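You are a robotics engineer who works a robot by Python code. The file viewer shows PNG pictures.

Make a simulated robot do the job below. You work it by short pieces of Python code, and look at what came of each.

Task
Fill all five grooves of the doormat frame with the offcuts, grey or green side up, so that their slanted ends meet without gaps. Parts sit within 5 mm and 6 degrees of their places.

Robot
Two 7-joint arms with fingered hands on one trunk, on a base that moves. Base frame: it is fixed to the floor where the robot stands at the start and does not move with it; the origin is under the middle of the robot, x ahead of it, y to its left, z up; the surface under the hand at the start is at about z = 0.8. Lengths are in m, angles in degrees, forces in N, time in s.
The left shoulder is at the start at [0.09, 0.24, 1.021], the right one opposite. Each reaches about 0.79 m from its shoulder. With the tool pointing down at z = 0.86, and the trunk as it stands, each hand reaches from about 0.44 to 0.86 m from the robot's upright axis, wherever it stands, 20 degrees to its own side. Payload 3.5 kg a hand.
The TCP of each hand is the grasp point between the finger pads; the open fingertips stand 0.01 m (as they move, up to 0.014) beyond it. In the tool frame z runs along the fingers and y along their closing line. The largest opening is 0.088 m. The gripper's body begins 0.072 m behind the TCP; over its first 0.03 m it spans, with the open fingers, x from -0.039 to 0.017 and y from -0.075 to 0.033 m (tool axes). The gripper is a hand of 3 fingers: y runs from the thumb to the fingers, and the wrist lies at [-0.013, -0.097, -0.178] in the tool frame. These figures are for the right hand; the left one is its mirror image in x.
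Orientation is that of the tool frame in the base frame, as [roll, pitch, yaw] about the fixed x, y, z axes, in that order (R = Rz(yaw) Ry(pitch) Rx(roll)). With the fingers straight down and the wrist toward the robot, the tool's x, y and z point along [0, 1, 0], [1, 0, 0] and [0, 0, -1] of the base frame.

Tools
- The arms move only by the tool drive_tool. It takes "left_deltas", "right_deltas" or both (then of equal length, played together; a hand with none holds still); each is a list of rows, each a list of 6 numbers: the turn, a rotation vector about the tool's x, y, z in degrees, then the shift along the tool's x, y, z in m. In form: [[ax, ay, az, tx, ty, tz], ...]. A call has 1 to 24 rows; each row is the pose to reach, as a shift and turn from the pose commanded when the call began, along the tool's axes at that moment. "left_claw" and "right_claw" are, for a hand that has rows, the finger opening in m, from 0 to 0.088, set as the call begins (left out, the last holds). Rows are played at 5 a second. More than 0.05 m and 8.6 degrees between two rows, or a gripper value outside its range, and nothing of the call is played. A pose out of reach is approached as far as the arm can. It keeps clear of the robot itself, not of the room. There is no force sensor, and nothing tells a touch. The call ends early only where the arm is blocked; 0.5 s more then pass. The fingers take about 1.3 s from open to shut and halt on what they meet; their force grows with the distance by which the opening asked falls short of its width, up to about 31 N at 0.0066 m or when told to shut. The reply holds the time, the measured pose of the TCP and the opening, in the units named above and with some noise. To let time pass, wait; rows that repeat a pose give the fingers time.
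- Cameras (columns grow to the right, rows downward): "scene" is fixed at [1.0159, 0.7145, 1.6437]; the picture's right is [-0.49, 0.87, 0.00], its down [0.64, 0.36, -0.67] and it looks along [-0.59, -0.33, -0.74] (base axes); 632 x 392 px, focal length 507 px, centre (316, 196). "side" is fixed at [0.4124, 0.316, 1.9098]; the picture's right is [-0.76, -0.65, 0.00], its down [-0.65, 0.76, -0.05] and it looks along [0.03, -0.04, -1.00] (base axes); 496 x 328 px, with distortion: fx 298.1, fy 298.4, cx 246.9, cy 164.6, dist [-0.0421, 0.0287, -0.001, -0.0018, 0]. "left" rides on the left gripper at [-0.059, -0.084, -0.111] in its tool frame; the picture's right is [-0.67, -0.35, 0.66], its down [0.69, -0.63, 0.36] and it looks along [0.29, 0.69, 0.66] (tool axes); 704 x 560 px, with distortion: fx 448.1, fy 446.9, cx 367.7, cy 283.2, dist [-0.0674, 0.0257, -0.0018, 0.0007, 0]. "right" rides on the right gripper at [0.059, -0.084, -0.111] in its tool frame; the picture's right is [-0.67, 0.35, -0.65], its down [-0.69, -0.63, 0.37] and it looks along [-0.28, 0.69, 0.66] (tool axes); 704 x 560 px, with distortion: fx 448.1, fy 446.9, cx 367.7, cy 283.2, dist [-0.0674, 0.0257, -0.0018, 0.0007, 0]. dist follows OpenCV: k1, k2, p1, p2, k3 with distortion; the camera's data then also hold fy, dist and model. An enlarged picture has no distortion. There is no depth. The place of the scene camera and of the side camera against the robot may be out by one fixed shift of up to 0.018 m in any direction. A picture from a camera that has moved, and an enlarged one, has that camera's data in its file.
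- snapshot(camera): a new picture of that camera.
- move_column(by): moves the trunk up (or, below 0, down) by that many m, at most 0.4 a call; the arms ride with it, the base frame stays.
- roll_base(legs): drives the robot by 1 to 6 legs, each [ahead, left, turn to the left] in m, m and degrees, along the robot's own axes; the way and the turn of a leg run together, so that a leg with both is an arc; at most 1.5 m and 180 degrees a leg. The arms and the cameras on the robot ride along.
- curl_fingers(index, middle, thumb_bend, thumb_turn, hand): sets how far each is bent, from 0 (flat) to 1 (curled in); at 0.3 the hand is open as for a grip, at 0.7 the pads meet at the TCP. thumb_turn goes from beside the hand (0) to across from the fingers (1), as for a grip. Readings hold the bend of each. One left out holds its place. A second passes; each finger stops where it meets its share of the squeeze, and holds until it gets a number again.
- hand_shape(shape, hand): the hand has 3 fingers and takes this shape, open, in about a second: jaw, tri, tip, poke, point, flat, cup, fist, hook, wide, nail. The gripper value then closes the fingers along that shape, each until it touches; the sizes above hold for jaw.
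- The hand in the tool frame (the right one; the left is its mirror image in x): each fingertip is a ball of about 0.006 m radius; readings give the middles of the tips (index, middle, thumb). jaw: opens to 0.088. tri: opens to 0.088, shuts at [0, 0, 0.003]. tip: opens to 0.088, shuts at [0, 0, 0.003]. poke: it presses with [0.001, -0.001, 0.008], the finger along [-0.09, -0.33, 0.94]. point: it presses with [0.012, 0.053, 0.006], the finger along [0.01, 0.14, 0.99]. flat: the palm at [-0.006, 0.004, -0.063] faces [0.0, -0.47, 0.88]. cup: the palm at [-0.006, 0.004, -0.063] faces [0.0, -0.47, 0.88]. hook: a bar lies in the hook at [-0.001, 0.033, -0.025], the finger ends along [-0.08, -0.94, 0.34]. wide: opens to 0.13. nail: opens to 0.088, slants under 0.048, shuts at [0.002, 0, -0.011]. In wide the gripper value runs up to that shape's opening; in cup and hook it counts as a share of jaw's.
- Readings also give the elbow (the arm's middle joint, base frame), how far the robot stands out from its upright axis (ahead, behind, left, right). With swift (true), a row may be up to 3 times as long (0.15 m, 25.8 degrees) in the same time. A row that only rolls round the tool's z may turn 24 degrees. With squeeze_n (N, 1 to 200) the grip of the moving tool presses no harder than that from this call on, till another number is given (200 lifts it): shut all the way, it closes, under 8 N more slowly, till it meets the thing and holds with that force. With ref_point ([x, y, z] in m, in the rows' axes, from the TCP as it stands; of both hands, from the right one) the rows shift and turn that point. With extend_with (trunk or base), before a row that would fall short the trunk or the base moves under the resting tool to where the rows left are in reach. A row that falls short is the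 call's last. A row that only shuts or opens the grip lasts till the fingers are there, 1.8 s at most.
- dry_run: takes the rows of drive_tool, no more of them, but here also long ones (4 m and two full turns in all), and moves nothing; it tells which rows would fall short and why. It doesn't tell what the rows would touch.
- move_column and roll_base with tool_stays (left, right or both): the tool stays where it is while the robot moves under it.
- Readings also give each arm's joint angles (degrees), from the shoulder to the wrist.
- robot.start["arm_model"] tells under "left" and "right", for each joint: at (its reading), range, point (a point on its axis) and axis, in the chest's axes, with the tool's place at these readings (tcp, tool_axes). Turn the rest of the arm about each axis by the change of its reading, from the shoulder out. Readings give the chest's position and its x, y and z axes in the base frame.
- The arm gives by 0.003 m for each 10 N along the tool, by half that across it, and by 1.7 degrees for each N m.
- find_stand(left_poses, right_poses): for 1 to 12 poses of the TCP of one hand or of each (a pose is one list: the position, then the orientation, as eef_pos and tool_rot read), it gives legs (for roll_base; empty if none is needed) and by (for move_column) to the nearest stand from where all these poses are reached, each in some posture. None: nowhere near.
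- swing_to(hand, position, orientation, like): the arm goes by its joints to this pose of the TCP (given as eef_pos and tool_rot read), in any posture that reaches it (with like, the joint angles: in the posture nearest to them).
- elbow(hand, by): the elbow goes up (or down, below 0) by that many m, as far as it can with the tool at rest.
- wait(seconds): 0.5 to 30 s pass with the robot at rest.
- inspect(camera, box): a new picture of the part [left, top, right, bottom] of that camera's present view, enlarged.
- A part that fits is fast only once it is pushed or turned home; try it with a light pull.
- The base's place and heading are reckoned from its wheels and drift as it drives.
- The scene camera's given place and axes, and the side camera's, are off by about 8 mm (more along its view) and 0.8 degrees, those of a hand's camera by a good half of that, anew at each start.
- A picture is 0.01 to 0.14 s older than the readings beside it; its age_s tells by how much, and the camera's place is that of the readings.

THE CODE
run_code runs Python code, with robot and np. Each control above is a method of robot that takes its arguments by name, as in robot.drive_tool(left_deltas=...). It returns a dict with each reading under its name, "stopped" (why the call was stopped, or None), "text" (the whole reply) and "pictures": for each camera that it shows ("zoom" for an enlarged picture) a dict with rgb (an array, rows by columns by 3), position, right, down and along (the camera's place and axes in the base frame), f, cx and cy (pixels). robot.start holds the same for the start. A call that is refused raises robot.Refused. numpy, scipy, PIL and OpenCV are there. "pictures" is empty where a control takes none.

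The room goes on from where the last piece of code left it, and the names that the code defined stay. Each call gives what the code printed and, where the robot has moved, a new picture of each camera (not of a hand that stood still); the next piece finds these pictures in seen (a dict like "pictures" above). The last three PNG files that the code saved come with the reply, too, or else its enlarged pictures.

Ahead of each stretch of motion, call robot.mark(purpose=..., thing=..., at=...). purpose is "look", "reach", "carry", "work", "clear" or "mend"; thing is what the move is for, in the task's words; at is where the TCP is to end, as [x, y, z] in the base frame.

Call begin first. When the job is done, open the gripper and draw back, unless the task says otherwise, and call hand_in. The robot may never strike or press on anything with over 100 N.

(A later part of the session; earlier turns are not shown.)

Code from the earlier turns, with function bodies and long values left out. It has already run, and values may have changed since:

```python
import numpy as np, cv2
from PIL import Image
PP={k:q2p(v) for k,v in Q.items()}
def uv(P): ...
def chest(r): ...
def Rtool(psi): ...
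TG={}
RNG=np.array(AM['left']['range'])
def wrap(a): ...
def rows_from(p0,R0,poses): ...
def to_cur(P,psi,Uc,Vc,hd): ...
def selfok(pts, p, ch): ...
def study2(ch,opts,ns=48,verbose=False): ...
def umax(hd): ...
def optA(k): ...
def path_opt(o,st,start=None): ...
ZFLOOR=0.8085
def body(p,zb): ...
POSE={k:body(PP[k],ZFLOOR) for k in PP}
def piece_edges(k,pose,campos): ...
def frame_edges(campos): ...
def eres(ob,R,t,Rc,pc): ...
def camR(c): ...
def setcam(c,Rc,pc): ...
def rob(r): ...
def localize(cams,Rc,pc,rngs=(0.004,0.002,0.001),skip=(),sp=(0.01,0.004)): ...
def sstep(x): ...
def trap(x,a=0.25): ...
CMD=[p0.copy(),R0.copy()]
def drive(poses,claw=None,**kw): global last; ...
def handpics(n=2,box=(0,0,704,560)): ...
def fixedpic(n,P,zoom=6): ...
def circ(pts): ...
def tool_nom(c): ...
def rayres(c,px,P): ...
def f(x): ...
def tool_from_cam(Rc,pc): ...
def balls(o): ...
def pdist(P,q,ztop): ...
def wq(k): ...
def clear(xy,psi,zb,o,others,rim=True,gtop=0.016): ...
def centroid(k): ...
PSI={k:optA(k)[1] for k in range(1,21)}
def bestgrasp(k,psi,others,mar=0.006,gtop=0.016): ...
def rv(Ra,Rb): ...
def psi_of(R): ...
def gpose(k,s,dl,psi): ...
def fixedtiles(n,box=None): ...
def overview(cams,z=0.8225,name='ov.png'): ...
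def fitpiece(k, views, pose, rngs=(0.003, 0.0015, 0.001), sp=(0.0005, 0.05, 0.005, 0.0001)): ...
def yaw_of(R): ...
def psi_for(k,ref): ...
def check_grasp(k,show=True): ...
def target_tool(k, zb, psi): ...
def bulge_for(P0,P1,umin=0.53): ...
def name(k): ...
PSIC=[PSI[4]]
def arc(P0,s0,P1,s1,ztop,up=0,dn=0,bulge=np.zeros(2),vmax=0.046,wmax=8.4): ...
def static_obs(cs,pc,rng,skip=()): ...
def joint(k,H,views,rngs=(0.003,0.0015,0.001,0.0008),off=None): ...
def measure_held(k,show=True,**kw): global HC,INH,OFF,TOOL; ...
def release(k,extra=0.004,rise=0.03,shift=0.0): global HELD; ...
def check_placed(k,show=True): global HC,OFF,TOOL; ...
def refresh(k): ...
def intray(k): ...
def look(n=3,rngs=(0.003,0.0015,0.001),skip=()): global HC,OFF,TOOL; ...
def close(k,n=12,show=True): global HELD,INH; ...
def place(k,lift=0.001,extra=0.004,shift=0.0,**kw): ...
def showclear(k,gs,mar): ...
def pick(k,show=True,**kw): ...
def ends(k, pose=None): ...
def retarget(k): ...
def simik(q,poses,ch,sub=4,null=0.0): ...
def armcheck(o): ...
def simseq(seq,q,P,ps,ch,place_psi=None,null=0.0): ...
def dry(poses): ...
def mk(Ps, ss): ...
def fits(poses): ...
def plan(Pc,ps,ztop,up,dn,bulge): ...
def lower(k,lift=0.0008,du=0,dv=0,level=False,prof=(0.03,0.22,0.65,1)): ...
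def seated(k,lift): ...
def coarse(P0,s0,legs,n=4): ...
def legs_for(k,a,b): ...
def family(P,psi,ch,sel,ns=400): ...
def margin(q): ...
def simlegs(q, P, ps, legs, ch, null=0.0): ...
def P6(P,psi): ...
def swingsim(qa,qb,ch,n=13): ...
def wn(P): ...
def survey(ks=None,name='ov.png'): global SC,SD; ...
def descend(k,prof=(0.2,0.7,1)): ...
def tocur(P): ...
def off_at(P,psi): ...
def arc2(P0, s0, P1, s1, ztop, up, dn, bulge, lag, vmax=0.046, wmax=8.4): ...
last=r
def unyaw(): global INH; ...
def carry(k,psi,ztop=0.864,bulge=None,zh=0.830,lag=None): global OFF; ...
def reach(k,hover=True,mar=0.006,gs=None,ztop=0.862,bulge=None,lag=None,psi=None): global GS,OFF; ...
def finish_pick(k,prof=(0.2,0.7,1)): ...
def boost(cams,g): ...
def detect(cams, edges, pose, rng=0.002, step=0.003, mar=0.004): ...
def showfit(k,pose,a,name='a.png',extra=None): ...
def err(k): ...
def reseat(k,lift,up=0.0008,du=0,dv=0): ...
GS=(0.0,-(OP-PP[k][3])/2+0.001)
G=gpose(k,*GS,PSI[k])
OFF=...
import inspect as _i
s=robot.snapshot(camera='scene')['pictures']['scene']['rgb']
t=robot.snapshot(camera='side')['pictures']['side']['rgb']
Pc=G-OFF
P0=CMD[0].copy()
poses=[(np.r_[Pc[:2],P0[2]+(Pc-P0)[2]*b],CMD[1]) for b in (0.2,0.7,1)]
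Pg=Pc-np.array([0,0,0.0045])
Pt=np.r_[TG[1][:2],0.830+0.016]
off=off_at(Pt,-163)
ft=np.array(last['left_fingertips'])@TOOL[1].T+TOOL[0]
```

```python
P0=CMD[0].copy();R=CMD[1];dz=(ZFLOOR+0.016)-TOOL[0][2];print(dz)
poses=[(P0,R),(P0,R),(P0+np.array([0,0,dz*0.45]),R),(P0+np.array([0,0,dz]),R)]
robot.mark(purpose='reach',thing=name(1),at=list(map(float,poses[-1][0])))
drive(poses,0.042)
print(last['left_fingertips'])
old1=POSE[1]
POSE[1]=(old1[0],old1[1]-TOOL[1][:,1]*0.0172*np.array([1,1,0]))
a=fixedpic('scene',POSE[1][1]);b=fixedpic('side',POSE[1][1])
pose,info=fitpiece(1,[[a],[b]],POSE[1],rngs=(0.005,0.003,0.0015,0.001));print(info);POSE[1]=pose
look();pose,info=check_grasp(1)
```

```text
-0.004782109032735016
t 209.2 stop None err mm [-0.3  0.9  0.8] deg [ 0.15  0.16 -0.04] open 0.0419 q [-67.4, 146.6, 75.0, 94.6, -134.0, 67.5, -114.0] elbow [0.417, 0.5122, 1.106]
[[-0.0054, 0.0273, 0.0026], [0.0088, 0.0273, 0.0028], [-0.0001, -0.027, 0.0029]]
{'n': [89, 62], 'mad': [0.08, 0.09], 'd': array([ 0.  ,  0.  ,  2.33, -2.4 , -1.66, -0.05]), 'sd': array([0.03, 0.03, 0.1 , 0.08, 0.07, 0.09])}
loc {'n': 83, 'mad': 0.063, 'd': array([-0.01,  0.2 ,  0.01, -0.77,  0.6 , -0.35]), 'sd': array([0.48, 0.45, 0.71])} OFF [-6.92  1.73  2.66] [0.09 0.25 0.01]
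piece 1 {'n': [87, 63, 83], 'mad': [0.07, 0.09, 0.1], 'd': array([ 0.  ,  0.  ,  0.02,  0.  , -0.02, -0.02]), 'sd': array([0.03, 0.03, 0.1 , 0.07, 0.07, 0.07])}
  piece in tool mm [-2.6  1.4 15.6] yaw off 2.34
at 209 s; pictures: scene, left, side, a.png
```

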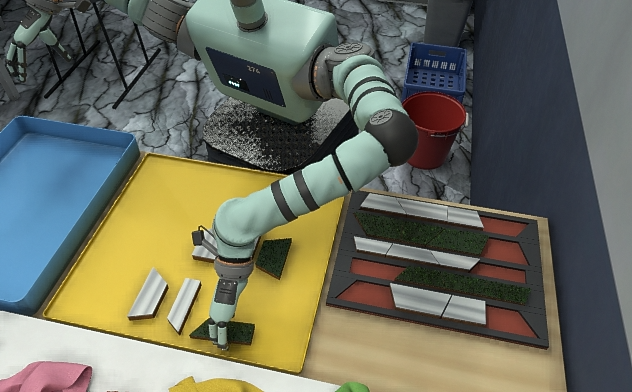

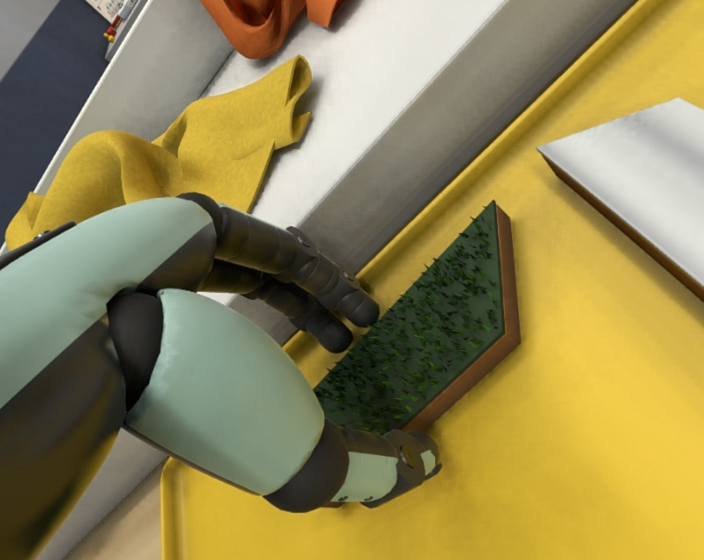

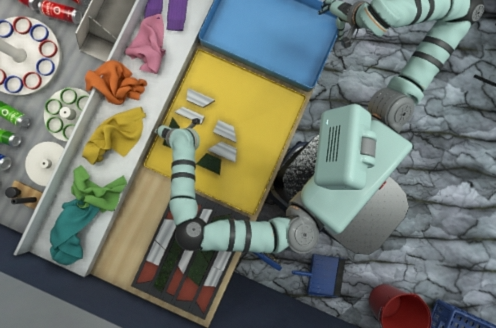

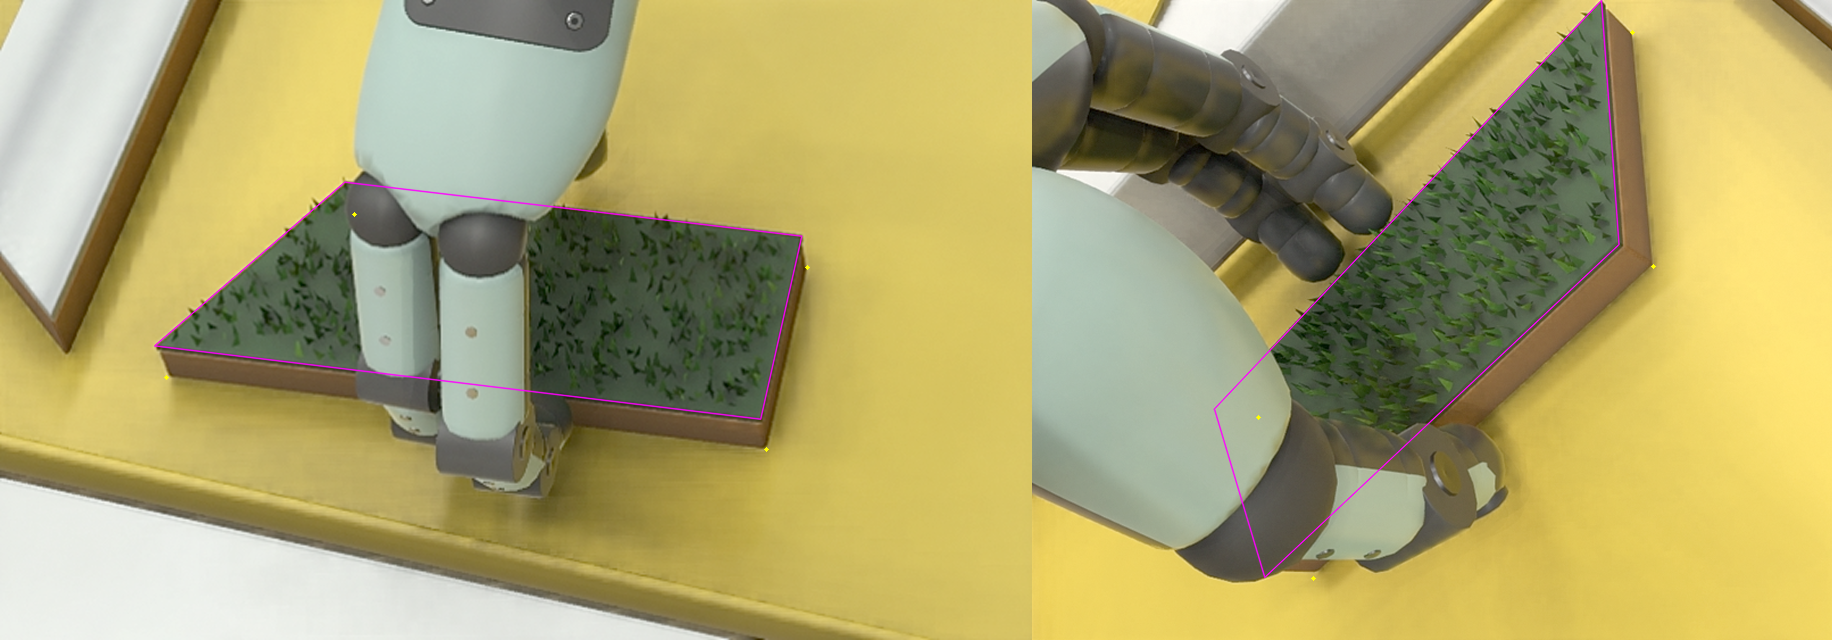

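```python
POSE[1]=pose
print(close(1))
retarget(1);unyaw()
P,ps=target_tool(1,0.830,197);off=off_at(P,ps);poses,kw=plan(P-off,ps,0.864-OFF[2],1.5,1.5,None);print(len(poses),kw,dry(poses))
for p,R in poses: print(np.round(uv(p),3),round(p[2],3),round(psi_of(R)))
```

```text
t 210.7 stop None err mm [0.  0.2 1.1] deg [ 0.15  0.16 -0.04] open 0.0317 q [-67.3, 146.6, 75.0, 94.5, -134.0, 67.5, -114.1] elbow [0.417, 0.5122, 1.106]
[[-0.0051, 0.0213, 0.0029], [0.0092, 0.0222, 0.0033], [0.0007, -0.0222, 0.0021]]
held {'n': [29, 75, 86, 61], 'mad': [0.02, 0.05, 0.08, 0.1], 'slip': array([ 0.44,  0.12, -1.48,  0.44, -0.2 ,  0.63]), 'sd': array([0.14, 0.13, 0.25])} 
  OFF [-6.37  1.6   3.27] [0.08 0.09 0.03]
  to target: U,V mm [-188.48  243.79] z 0.8083 rot [  0.48   0.06 175.44] in hand [-2.2 -0.8 16.2]
True
gap 0.70 mm, target moved -0.45
22 {'swift': True} (True, "every row is in reach {'err': np.float64(0.9), 'elbow_over_table': 1.112, 'maxV': 0.485, 'q': [-66, 119, 67, 94, -98, 126, -14], 'elz': 1.115}")
[0.797 0.137] 0.837 20
[0.797 0.137] 0.849 20
[0.793 0.141] 0.857 23
[0.787 0.15 ] 0.861 30
[0.777 0.162] 0.861 39
[0.764 0.178] 0.861 50
[0.752 0.194] 0.861 62
[0.739 0.209] 0.861 74
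[0.727 0.225] 0.861 85
[0.714 0.241] 0.861 97
[0.701 0.257] 0.861 109
[0.689 0.273] 0.861 120
[0.676 0.289] 0.861 132
[0.664 0.304] 0.861 143
[0.651 0.32 ] 0.861 155
[0.639 0.336] 0.861 167
[0.626 0.352] 0.861 178
[0.616 0.364] 0.861 -173
[0.61  0.373] 0.858 -166
[0.606 0.377] 0.852 -163
[0.606 0.377] 0.846 -163
[0.606 0.377] 0.843 -163
at 211 s; pictures: scene, left, side, a.png
```

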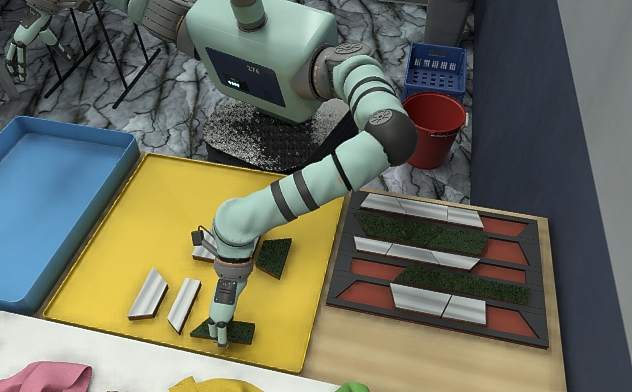

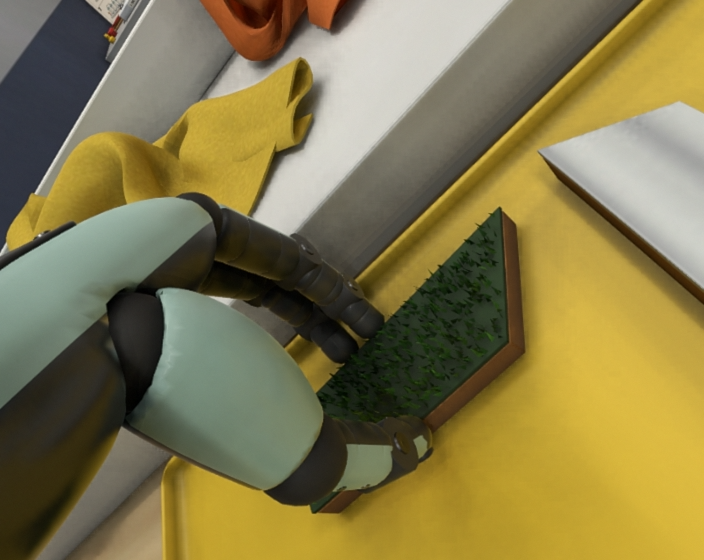

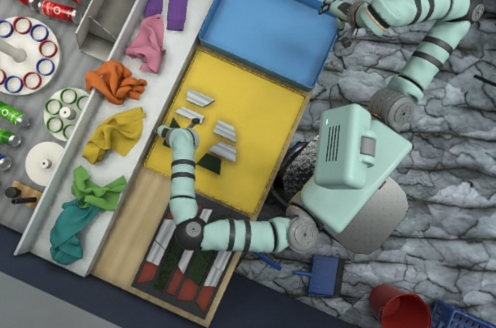

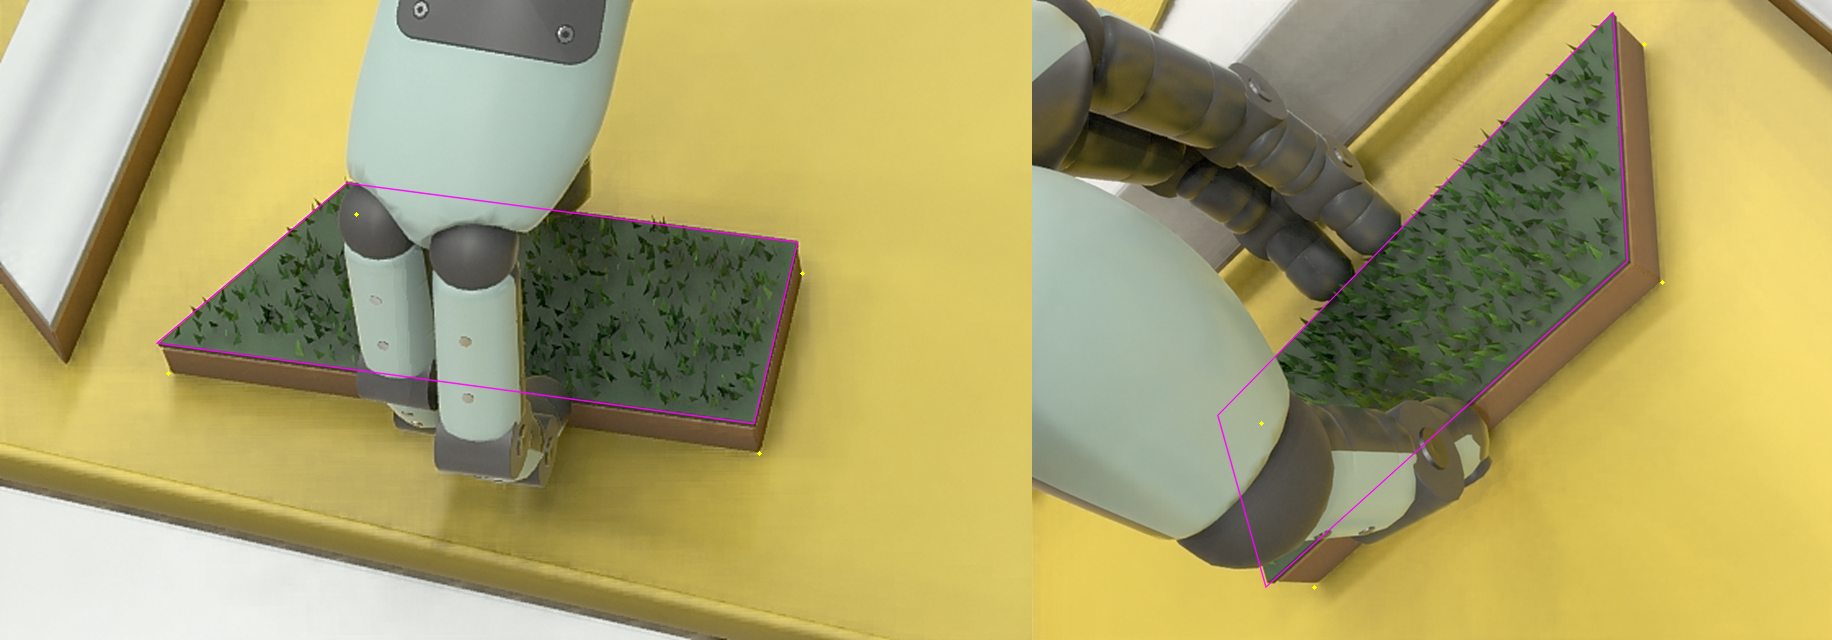

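```python
ok=carry(1,197);print(ok)
if ok:
    PSIC[0]-=360
    measure_held(1)
```

```text
22 {'swift': True} every row is in reach {'err': np.float64(0.9), 'elbow_over_table': 1.112, 'maxV': 0.485, 'q': [-66, 119, 67, 94, -98, 126, -14], 'elz': 1.115}
t 215.4 stop None err mm [ 0.8  1.4 -0.4] deg [ 0.12 -0.07 -0.2 ] open 0.0312 q [-50.0, 118.9, 50.1, 95.8, -94.7, 123.7, -13.4] elbow [0.2932, 0.596, 1.1226]
True
held {'n': [481, 48, 32, 15], 'mad': [0.06, 0.02, 0.13, 0.12], 'slip': array([ 0.39, -0.2 , -0.77, -0.33, -0.45, -0.2 ]), 'sd': array([0.47, 0.29, 0.58])} 
  OFF [-4.86  0.06  2.35] [ 0.21  0.05 -0.15]
  to target: U,V mm [-0.04  0.38] z 0.8291 rot [-0.63  0.49 -0.62] in hand [-2.5 -1.  16. ]
at 215 s; pictures: scene, left, side, a.png
```

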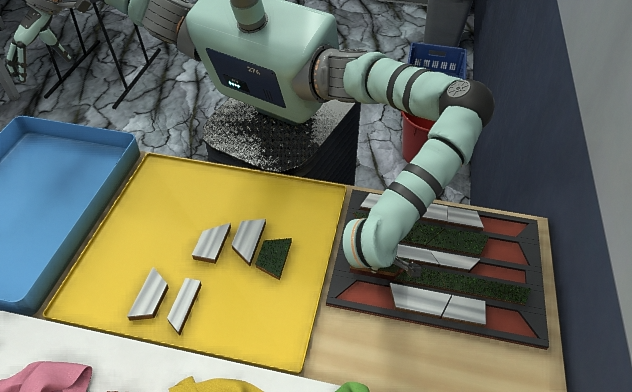

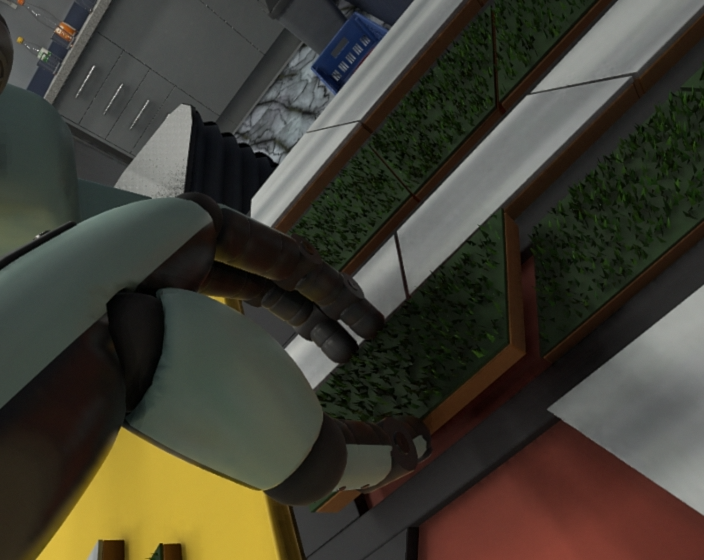

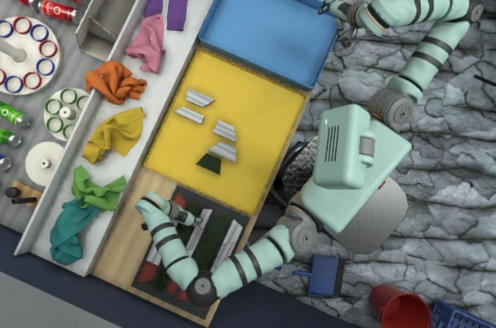

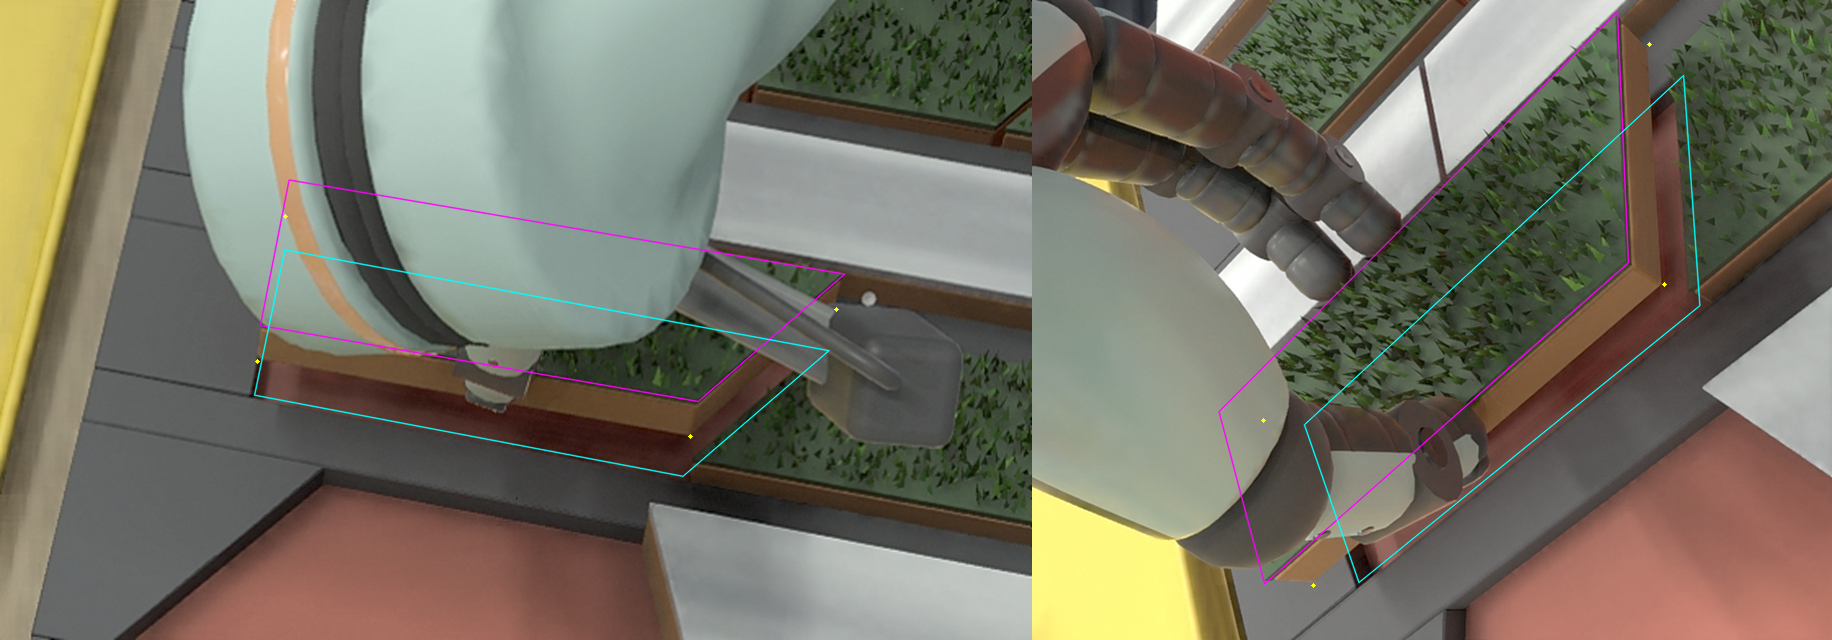

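```python
lower(1,0.0078,dv=-0.0001,prof=(0.1,0.55,1));measure_held(1)
```

```text
t 216.2 stop None err mm [0.7 1.  1.5] deg [ 0.   -0.   -0.08] open 0.0304 q [-51.4, 119.7, 49.5, 95.6, -93.4, 121.0, -13.0] elbow [0.2994, 0.596, 1.1238]
held {'n': [426, 53, 33, 8], 'mad': [0.07, 0.05, 0.07, 0.08], 'slip': array([-1.52,  0.41, -0.37,  0.1 ,  0.15,  0.01]), 'sd': array([0.5 , 0.3 , 0.61])} 
  OFF [-5.08  0.57  3.14] [ 0.22  0.09 -0.07]
  to target: U,V mm [ 0.23 -0.36] z 0.8191 rot [ 0.19 -0.89 -0.45] in hand [-2.4 -0.8 16.1]
at 216 s; pictures: scene, left, side, a.png
```

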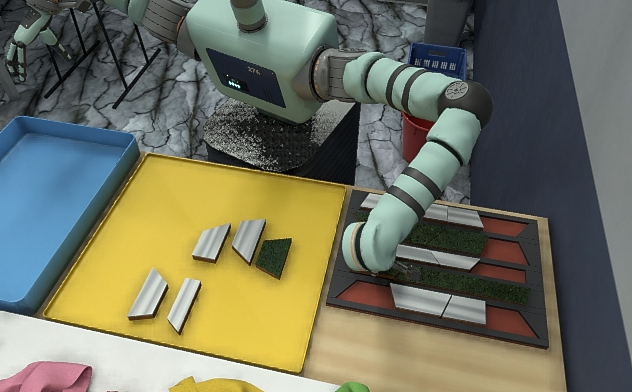

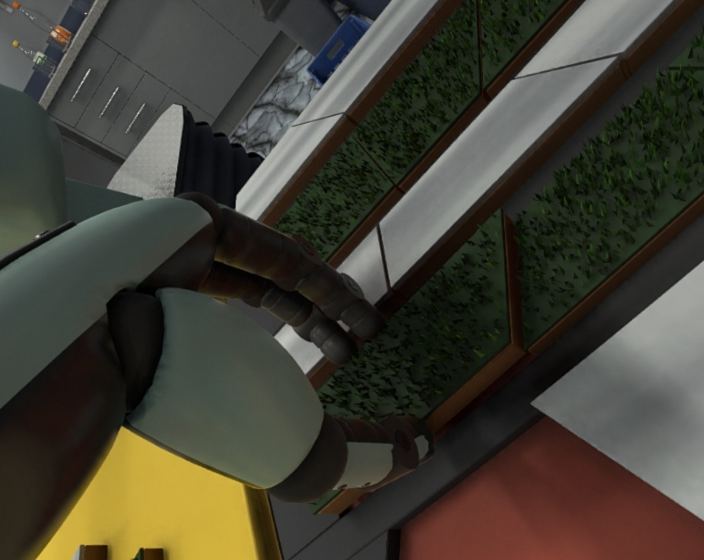

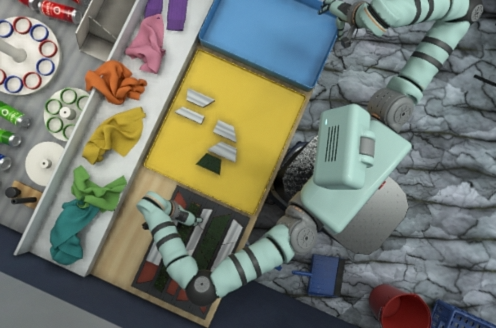

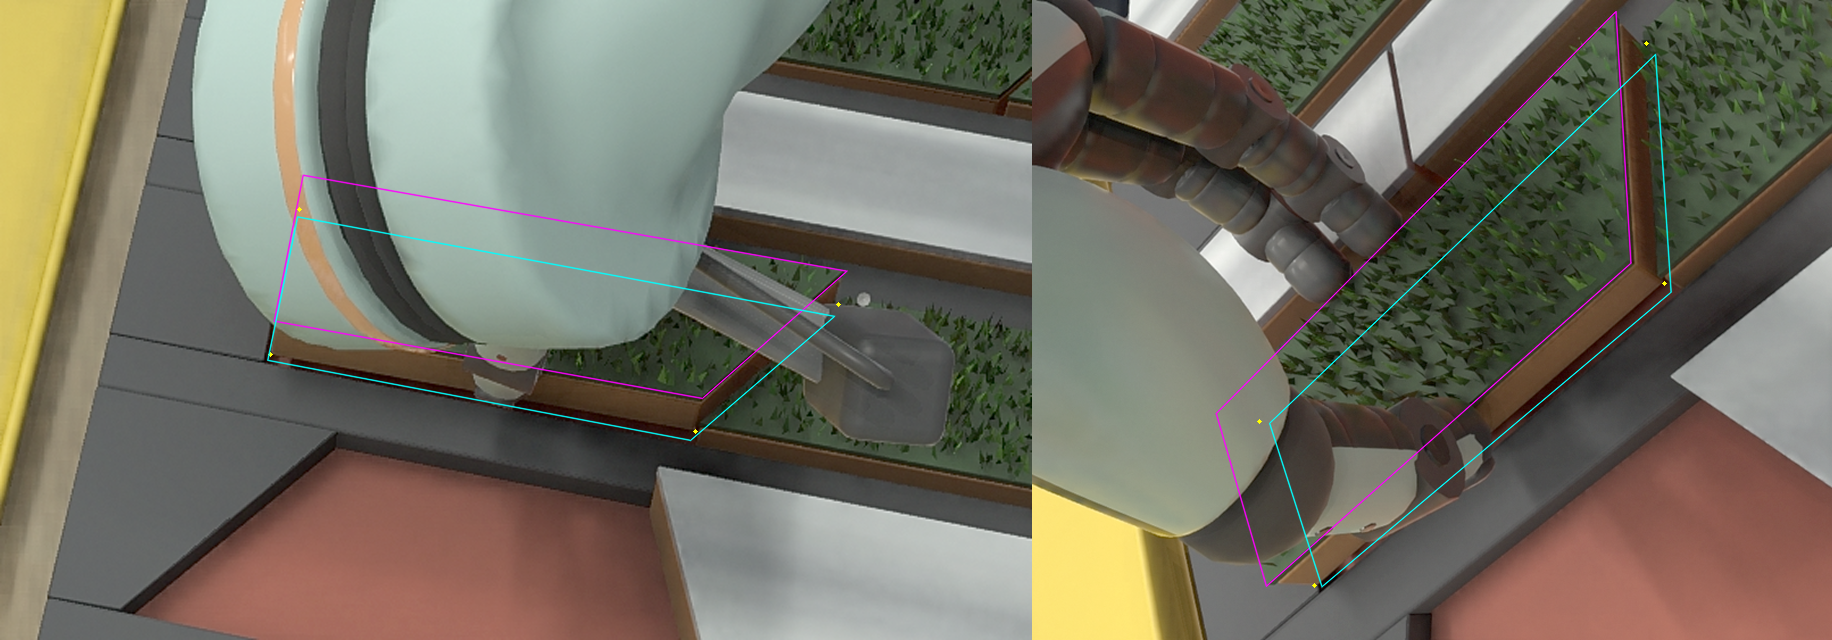

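```python
lower(1,0.0032,dv=0.0003,prof=(0.4,1));measure_held(1);print(seated(1,0.0032))
```

```text
t 217.1 stop None err mm [-0.3  0.8  1.7] deg [-0.    0.   -0.13] open 0.0304 q [-52.2, 120.4, 49.2, 95.5, -92.6, 119.6, -12.9] elbow [0.3037, 0.5926, 1.1228]
held {'n': [397, 53, 33, 0], 'mad': [0.06, 0.02, 0.06, 9], 'slip': array([ 0.41,  0.11, -0.25, -0.03, -0.07,  0.46]), 'sd': array([0.53, 0.32, 0.67])} 
  OFF [-4.78 -0.04  3.14] [ 0.19  0.16 -0.12]
  to target: U,V mm [-0.15  0.34] z 0.8132 rot [ 0.21 -0.52 -0.2 ] in hand [-2.4 -0.9 16.5]
True
at 217 s; pictures: scene, left, side, a.png
```

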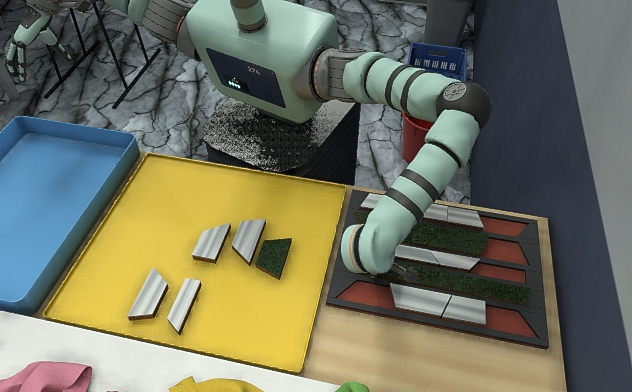

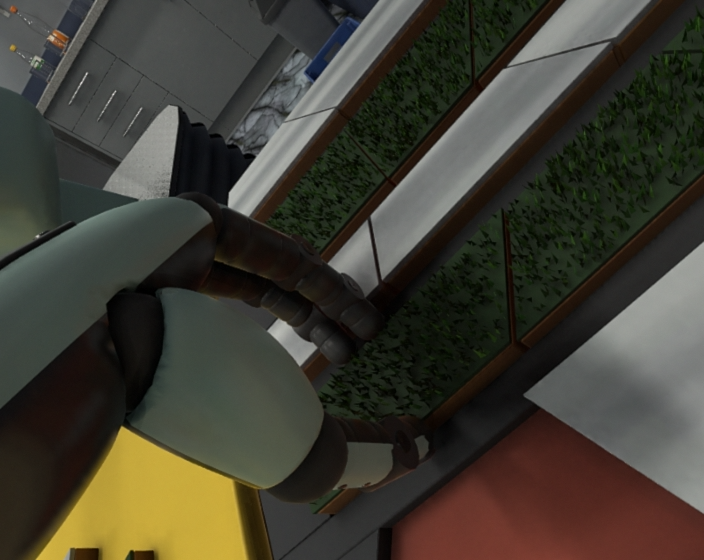

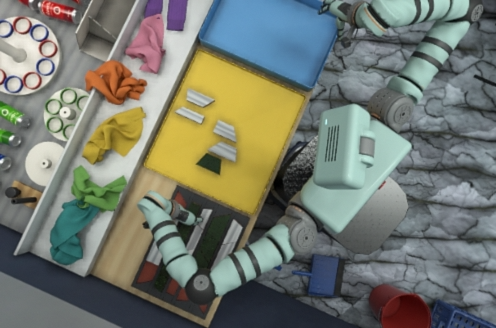

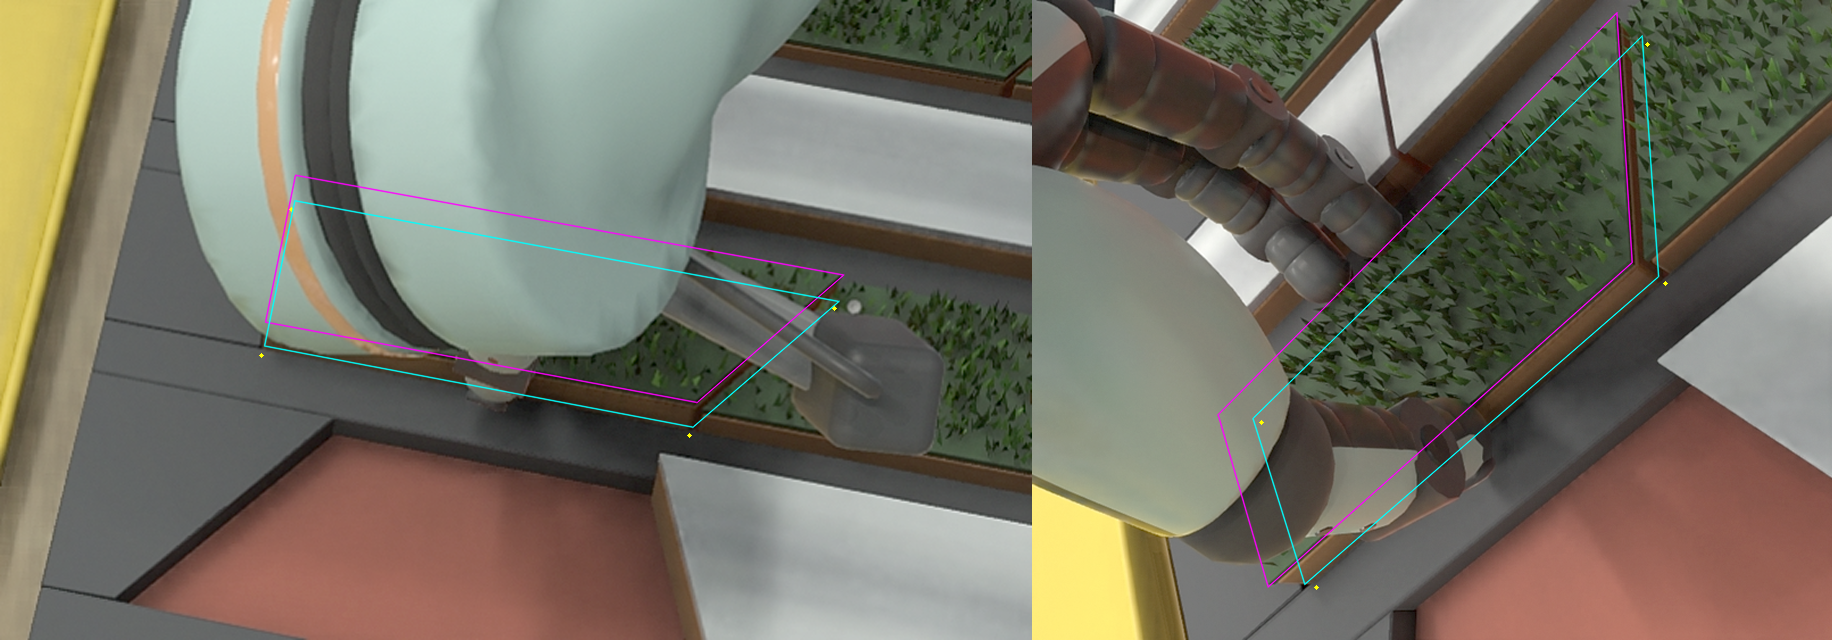

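```python
release(1,0.003);check_placed(1)
refresh(7);refresh(3);refresh(13);refresh(17);refresh(18)
print(bestgrasp(7,PSI[7],intray(7),0.006),centroid(7),PSI[7])
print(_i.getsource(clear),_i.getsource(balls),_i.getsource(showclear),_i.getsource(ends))
```

```text
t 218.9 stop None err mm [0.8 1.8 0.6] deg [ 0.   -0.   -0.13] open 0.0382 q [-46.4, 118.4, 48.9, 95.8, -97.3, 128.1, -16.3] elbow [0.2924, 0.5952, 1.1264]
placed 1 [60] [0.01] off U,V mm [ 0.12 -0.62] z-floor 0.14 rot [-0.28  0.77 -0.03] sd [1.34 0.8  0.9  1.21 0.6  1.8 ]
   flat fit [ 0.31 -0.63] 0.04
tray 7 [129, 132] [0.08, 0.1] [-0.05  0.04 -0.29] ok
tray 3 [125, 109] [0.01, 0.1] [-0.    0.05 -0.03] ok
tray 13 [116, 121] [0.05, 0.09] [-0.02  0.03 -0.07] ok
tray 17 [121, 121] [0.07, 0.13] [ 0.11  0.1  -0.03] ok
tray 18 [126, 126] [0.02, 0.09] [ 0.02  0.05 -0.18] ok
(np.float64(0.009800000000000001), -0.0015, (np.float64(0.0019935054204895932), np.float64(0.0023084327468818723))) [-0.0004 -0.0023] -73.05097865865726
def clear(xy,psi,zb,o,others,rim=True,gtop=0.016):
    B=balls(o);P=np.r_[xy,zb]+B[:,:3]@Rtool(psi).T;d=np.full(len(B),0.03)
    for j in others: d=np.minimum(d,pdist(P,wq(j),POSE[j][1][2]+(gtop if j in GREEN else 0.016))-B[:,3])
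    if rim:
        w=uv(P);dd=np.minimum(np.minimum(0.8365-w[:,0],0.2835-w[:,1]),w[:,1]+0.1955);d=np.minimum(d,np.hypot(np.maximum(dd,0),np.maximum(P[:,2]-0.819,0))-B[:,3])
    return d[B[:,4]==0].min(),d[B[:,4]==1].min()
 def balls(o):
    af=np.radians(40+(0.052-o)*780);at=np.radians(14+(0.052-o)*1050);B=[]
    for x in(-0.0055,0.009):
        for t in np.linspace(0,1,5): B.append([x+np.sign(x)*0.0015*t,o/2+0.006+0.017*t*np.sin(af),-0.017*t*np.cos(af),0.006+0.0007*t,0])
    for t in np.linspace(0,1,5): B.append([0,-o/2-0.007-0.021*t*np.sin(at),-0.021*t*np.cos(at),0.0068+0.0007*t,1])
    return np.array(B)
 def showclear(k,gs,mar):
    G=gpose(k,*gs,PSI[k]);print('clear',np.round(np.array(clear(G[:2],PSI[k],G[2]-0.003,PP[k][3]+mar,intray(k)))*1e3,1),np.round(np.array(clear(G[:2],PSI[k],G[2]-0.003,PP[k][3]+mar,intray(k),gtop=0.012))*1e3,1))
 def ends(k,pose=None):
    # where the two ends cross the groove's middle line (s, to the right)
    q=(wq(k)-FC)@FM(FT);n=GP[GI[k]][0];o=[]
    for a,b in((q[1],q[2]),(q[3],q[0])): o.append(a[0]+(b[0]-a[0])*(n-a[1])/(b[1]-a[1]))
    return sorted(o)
at 219 s; pictures: scene, left, side, p.png
```

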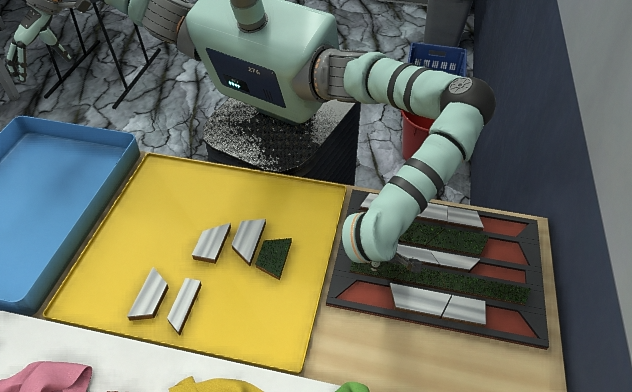

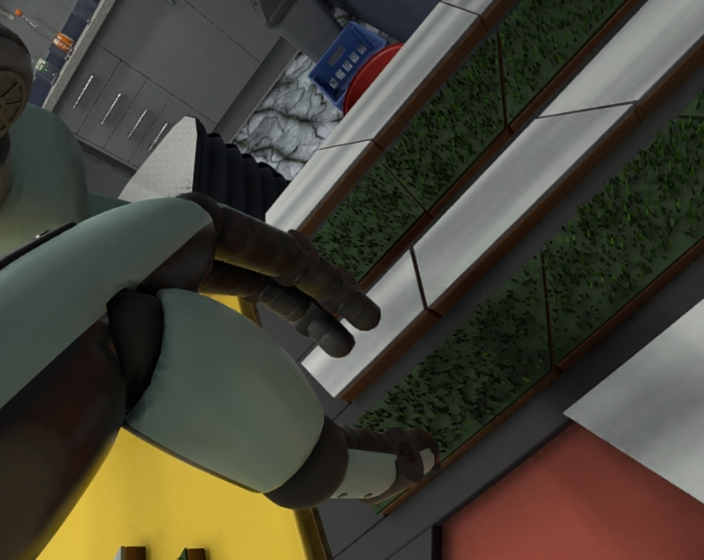

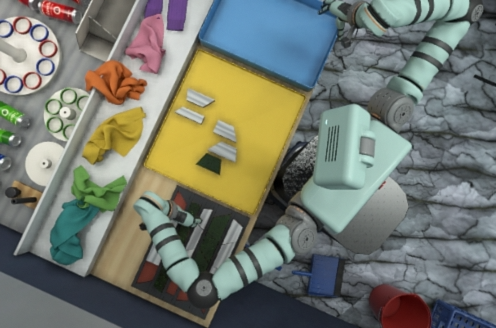

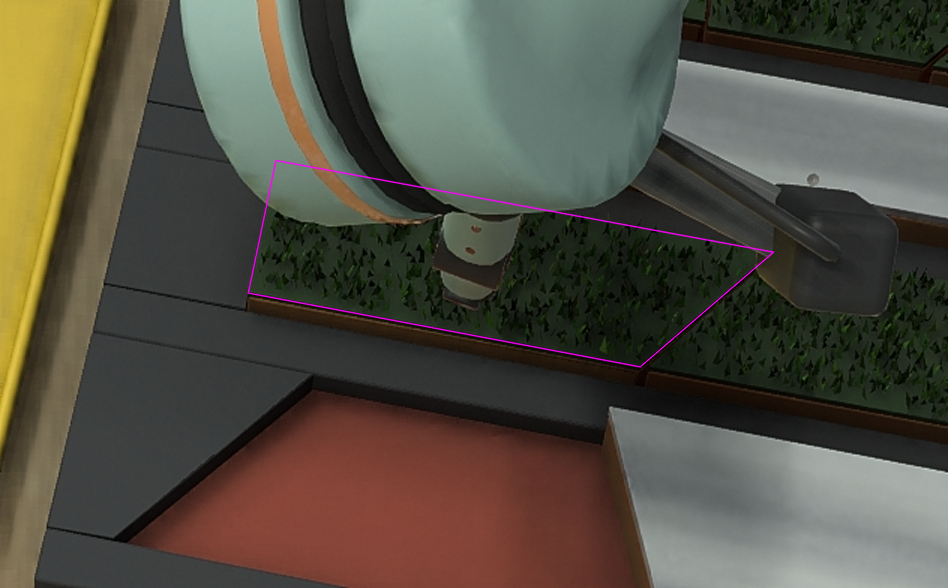

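```python
ok=reach(7,hover=True,mar=0.006)
if ok:
    look();pose,info=check_grasp(7)
    if sum(info['n'])>60 and np.abs(info['d'][3:5]).max()<2: POSE[7]=pose
    showclear(7,GS,0.006)
```

```text
grasp s 9.8 dl -1.5 clear 2.0 2.3
15 {} every row is in reach {'err': np.float64(0.0), 'elbow_over_table': 1.126, 'maxV': 0.482, 'q': [-48, 128, 57, 125, -65, 34, 137], 'elz': 1.142}
t 222.3 stop None err mm [-1.9  1.5  0.3] deg [ 0.26  0.18 -0.1 ] open 0.055 q [-41.6, 128.5, 51.2, 126.0, -62.6, 33.7, 136.7] elbow [0.334, 0.5678, 1.1479]
loc {'n': 166, 'mad': 0.041, 'd': array([ 0.15,  0.16,  0.09, -0.53,  0.05, -0.32]), 'sd': array([0.13, 0.23, 0.37])} OFF [-6.57  3.2   2.6 ] [ 0.27  0.33 -0.09]
piece 7 {'n': [108, 71, 93], 'mad': [0.06, 0.11, 0.03], 'd': array([ 0.  , -0.01,  0.02,  0.02,  0.08,  0.09]), 'sd': array([0.03, 0.03, 0.06, 0.05, 0.04, 0.07])}
  piece in tool mm [10.6  1.8 35.1] yaw off 0.11
clear [2.  2.2] [2.  2.6]
at 222 s; pictures: scene, left, side, a.png
```

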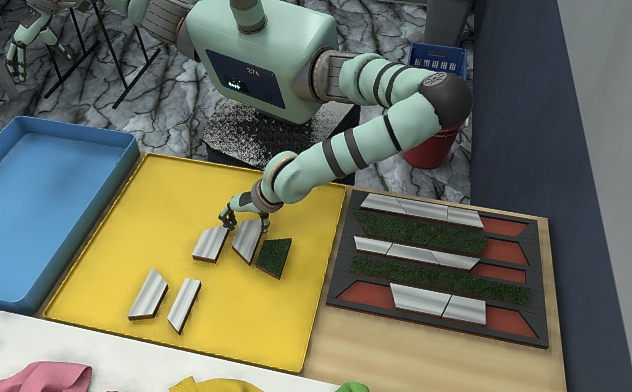

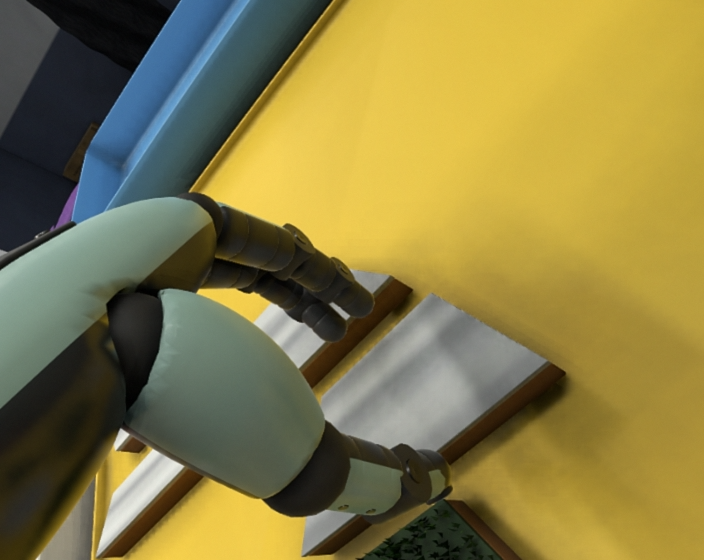

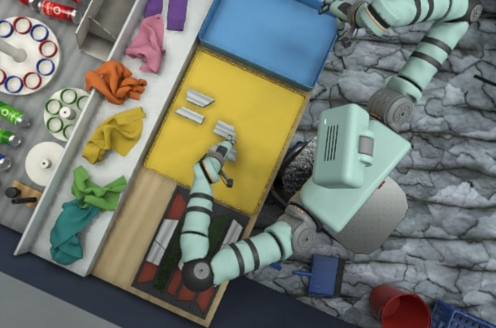

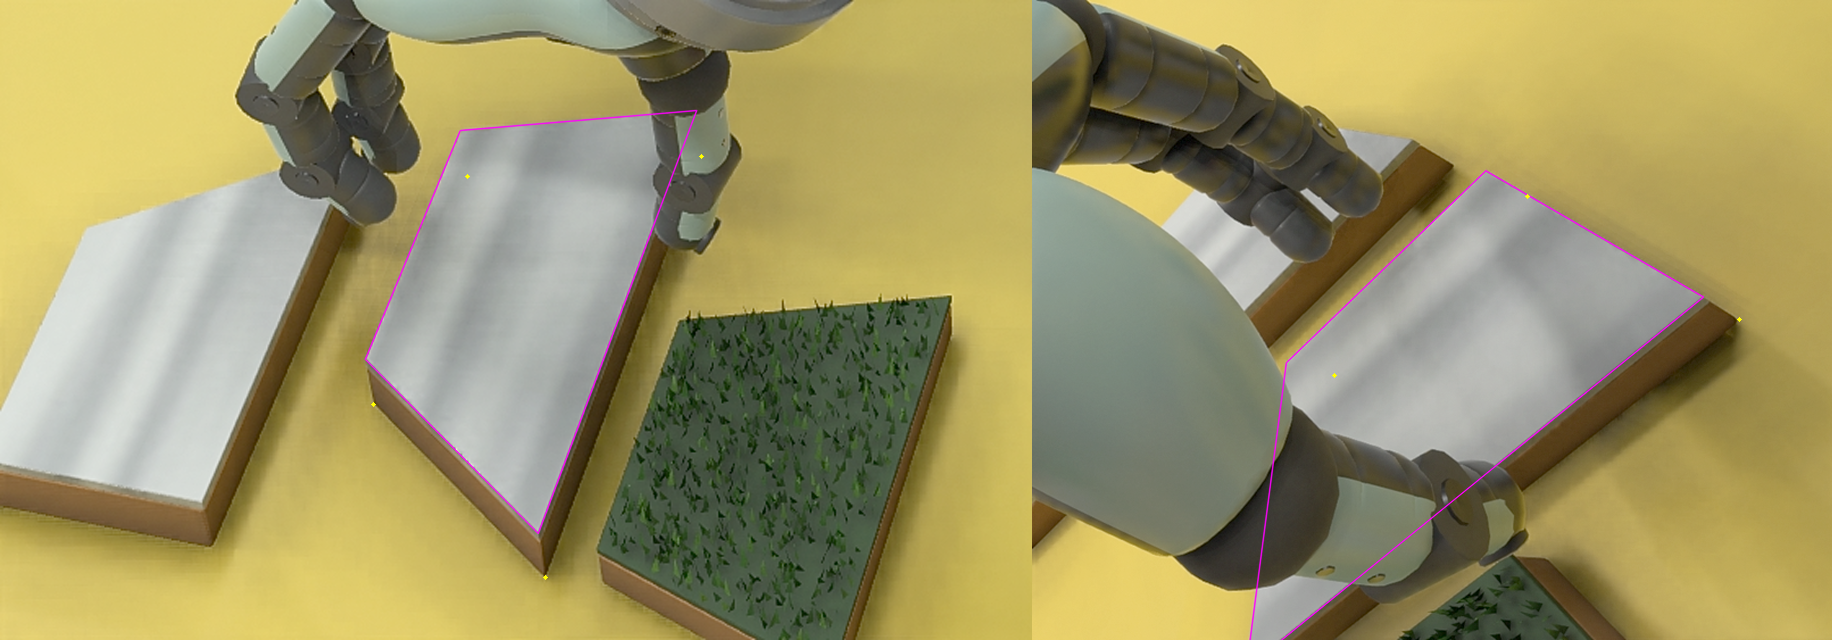

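```python
print(finish_pick(7))
survey([15,12,1,19])
retarget(7)
```

```text
t 223.2 stop None err mm [0.1 0.2 1. ] deg [ 0.26  0.18 -0.31] open 0.055 q [-44.2, 130.5, 50.0, 125.5, -62.2, 29.6, 136.5] elbow [0.344, 0.56, 1.1454]
loc {'n': 147, 'mad': 0.04, 'd': array([ 0.08,  0.14, -0.1 ,  0.88, -0.23,  1.16]), 'sd': array([0.13, 0.21, 0.35])} OFF [-6.05  2.98  3.49] [ 0.27  0.39 -0.29]
piece 7 {'n': [103, 67, 88], 'mad': [0.06, 0.1, 0.02], 'd': array([ 0.  , -0.01, -0.01,  0.01,  0.04,  0.08]), 'sd': array([0.03, 0.03, 0.06, 0.05, 0.04, 0.07])}
  piece in tool mm [ 9.5  0.7 16.6] yaw off 0.19
t 224.3 stop None err mm [0.2 0.1 1. ] deg [ 0.26  0.18 -0.31] open 0.0434 q [-44.2, 130.5, 50.0, 125.5, -62.2, 29.6, 136.6] elbow [0.344, 0.56, 1.1454]
[[-0.0047, 0.0269, 0.0021], [0.0099, 0.0269, 0.0033], [0.0, -0.0284, 0.0032]]
held {'n': [92, 89, 95, 66], 'mad': [0.05, 0.03, 0.03, 0.1], 'slip': array([ 0.08, -0.16, -0.72, -0.2 , -0.6 , -0.26]), 'sd': array([0.09, 0.09, 0.14])} 
  OFF [-6.01  3.06  3.61] [ 0.27  0.37 -0.35]
  to target: U,V mm [ 72.58 262.38] z 0.8091 rot [ -0.15  -0.07 -90.39] in hand [ 9.3 -1.2 16.4]
True
0 15 [107, 107] [0.06, 0.15] off U,V [ 0.06 -0.63] yaw 0.7 | free fit z 0.3 tilt [-0.11  0.1 ]
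0 12 [139, 139] [0.05, 0.17] off U,V [-0.14 -2.19] yaw -0.26 | free fit z 0.2 tilt [0.2  0.15]
1 1 [104] [0.16] off U,V [ 0.25 -1.06] yaw 0.03 | free fit z 0.2 tilt [-0.33  0.88]
1 19 [78, 2] [0.06, 0.11] off U,V [-0.26 -0.67] yaw 0.16 | free fit z 0.2 tilt [-0.42  0.91]
gap 0.18 mm, target moved -1.03
at 224 s; pictures: scene, left, side, a.png, ov.png
```

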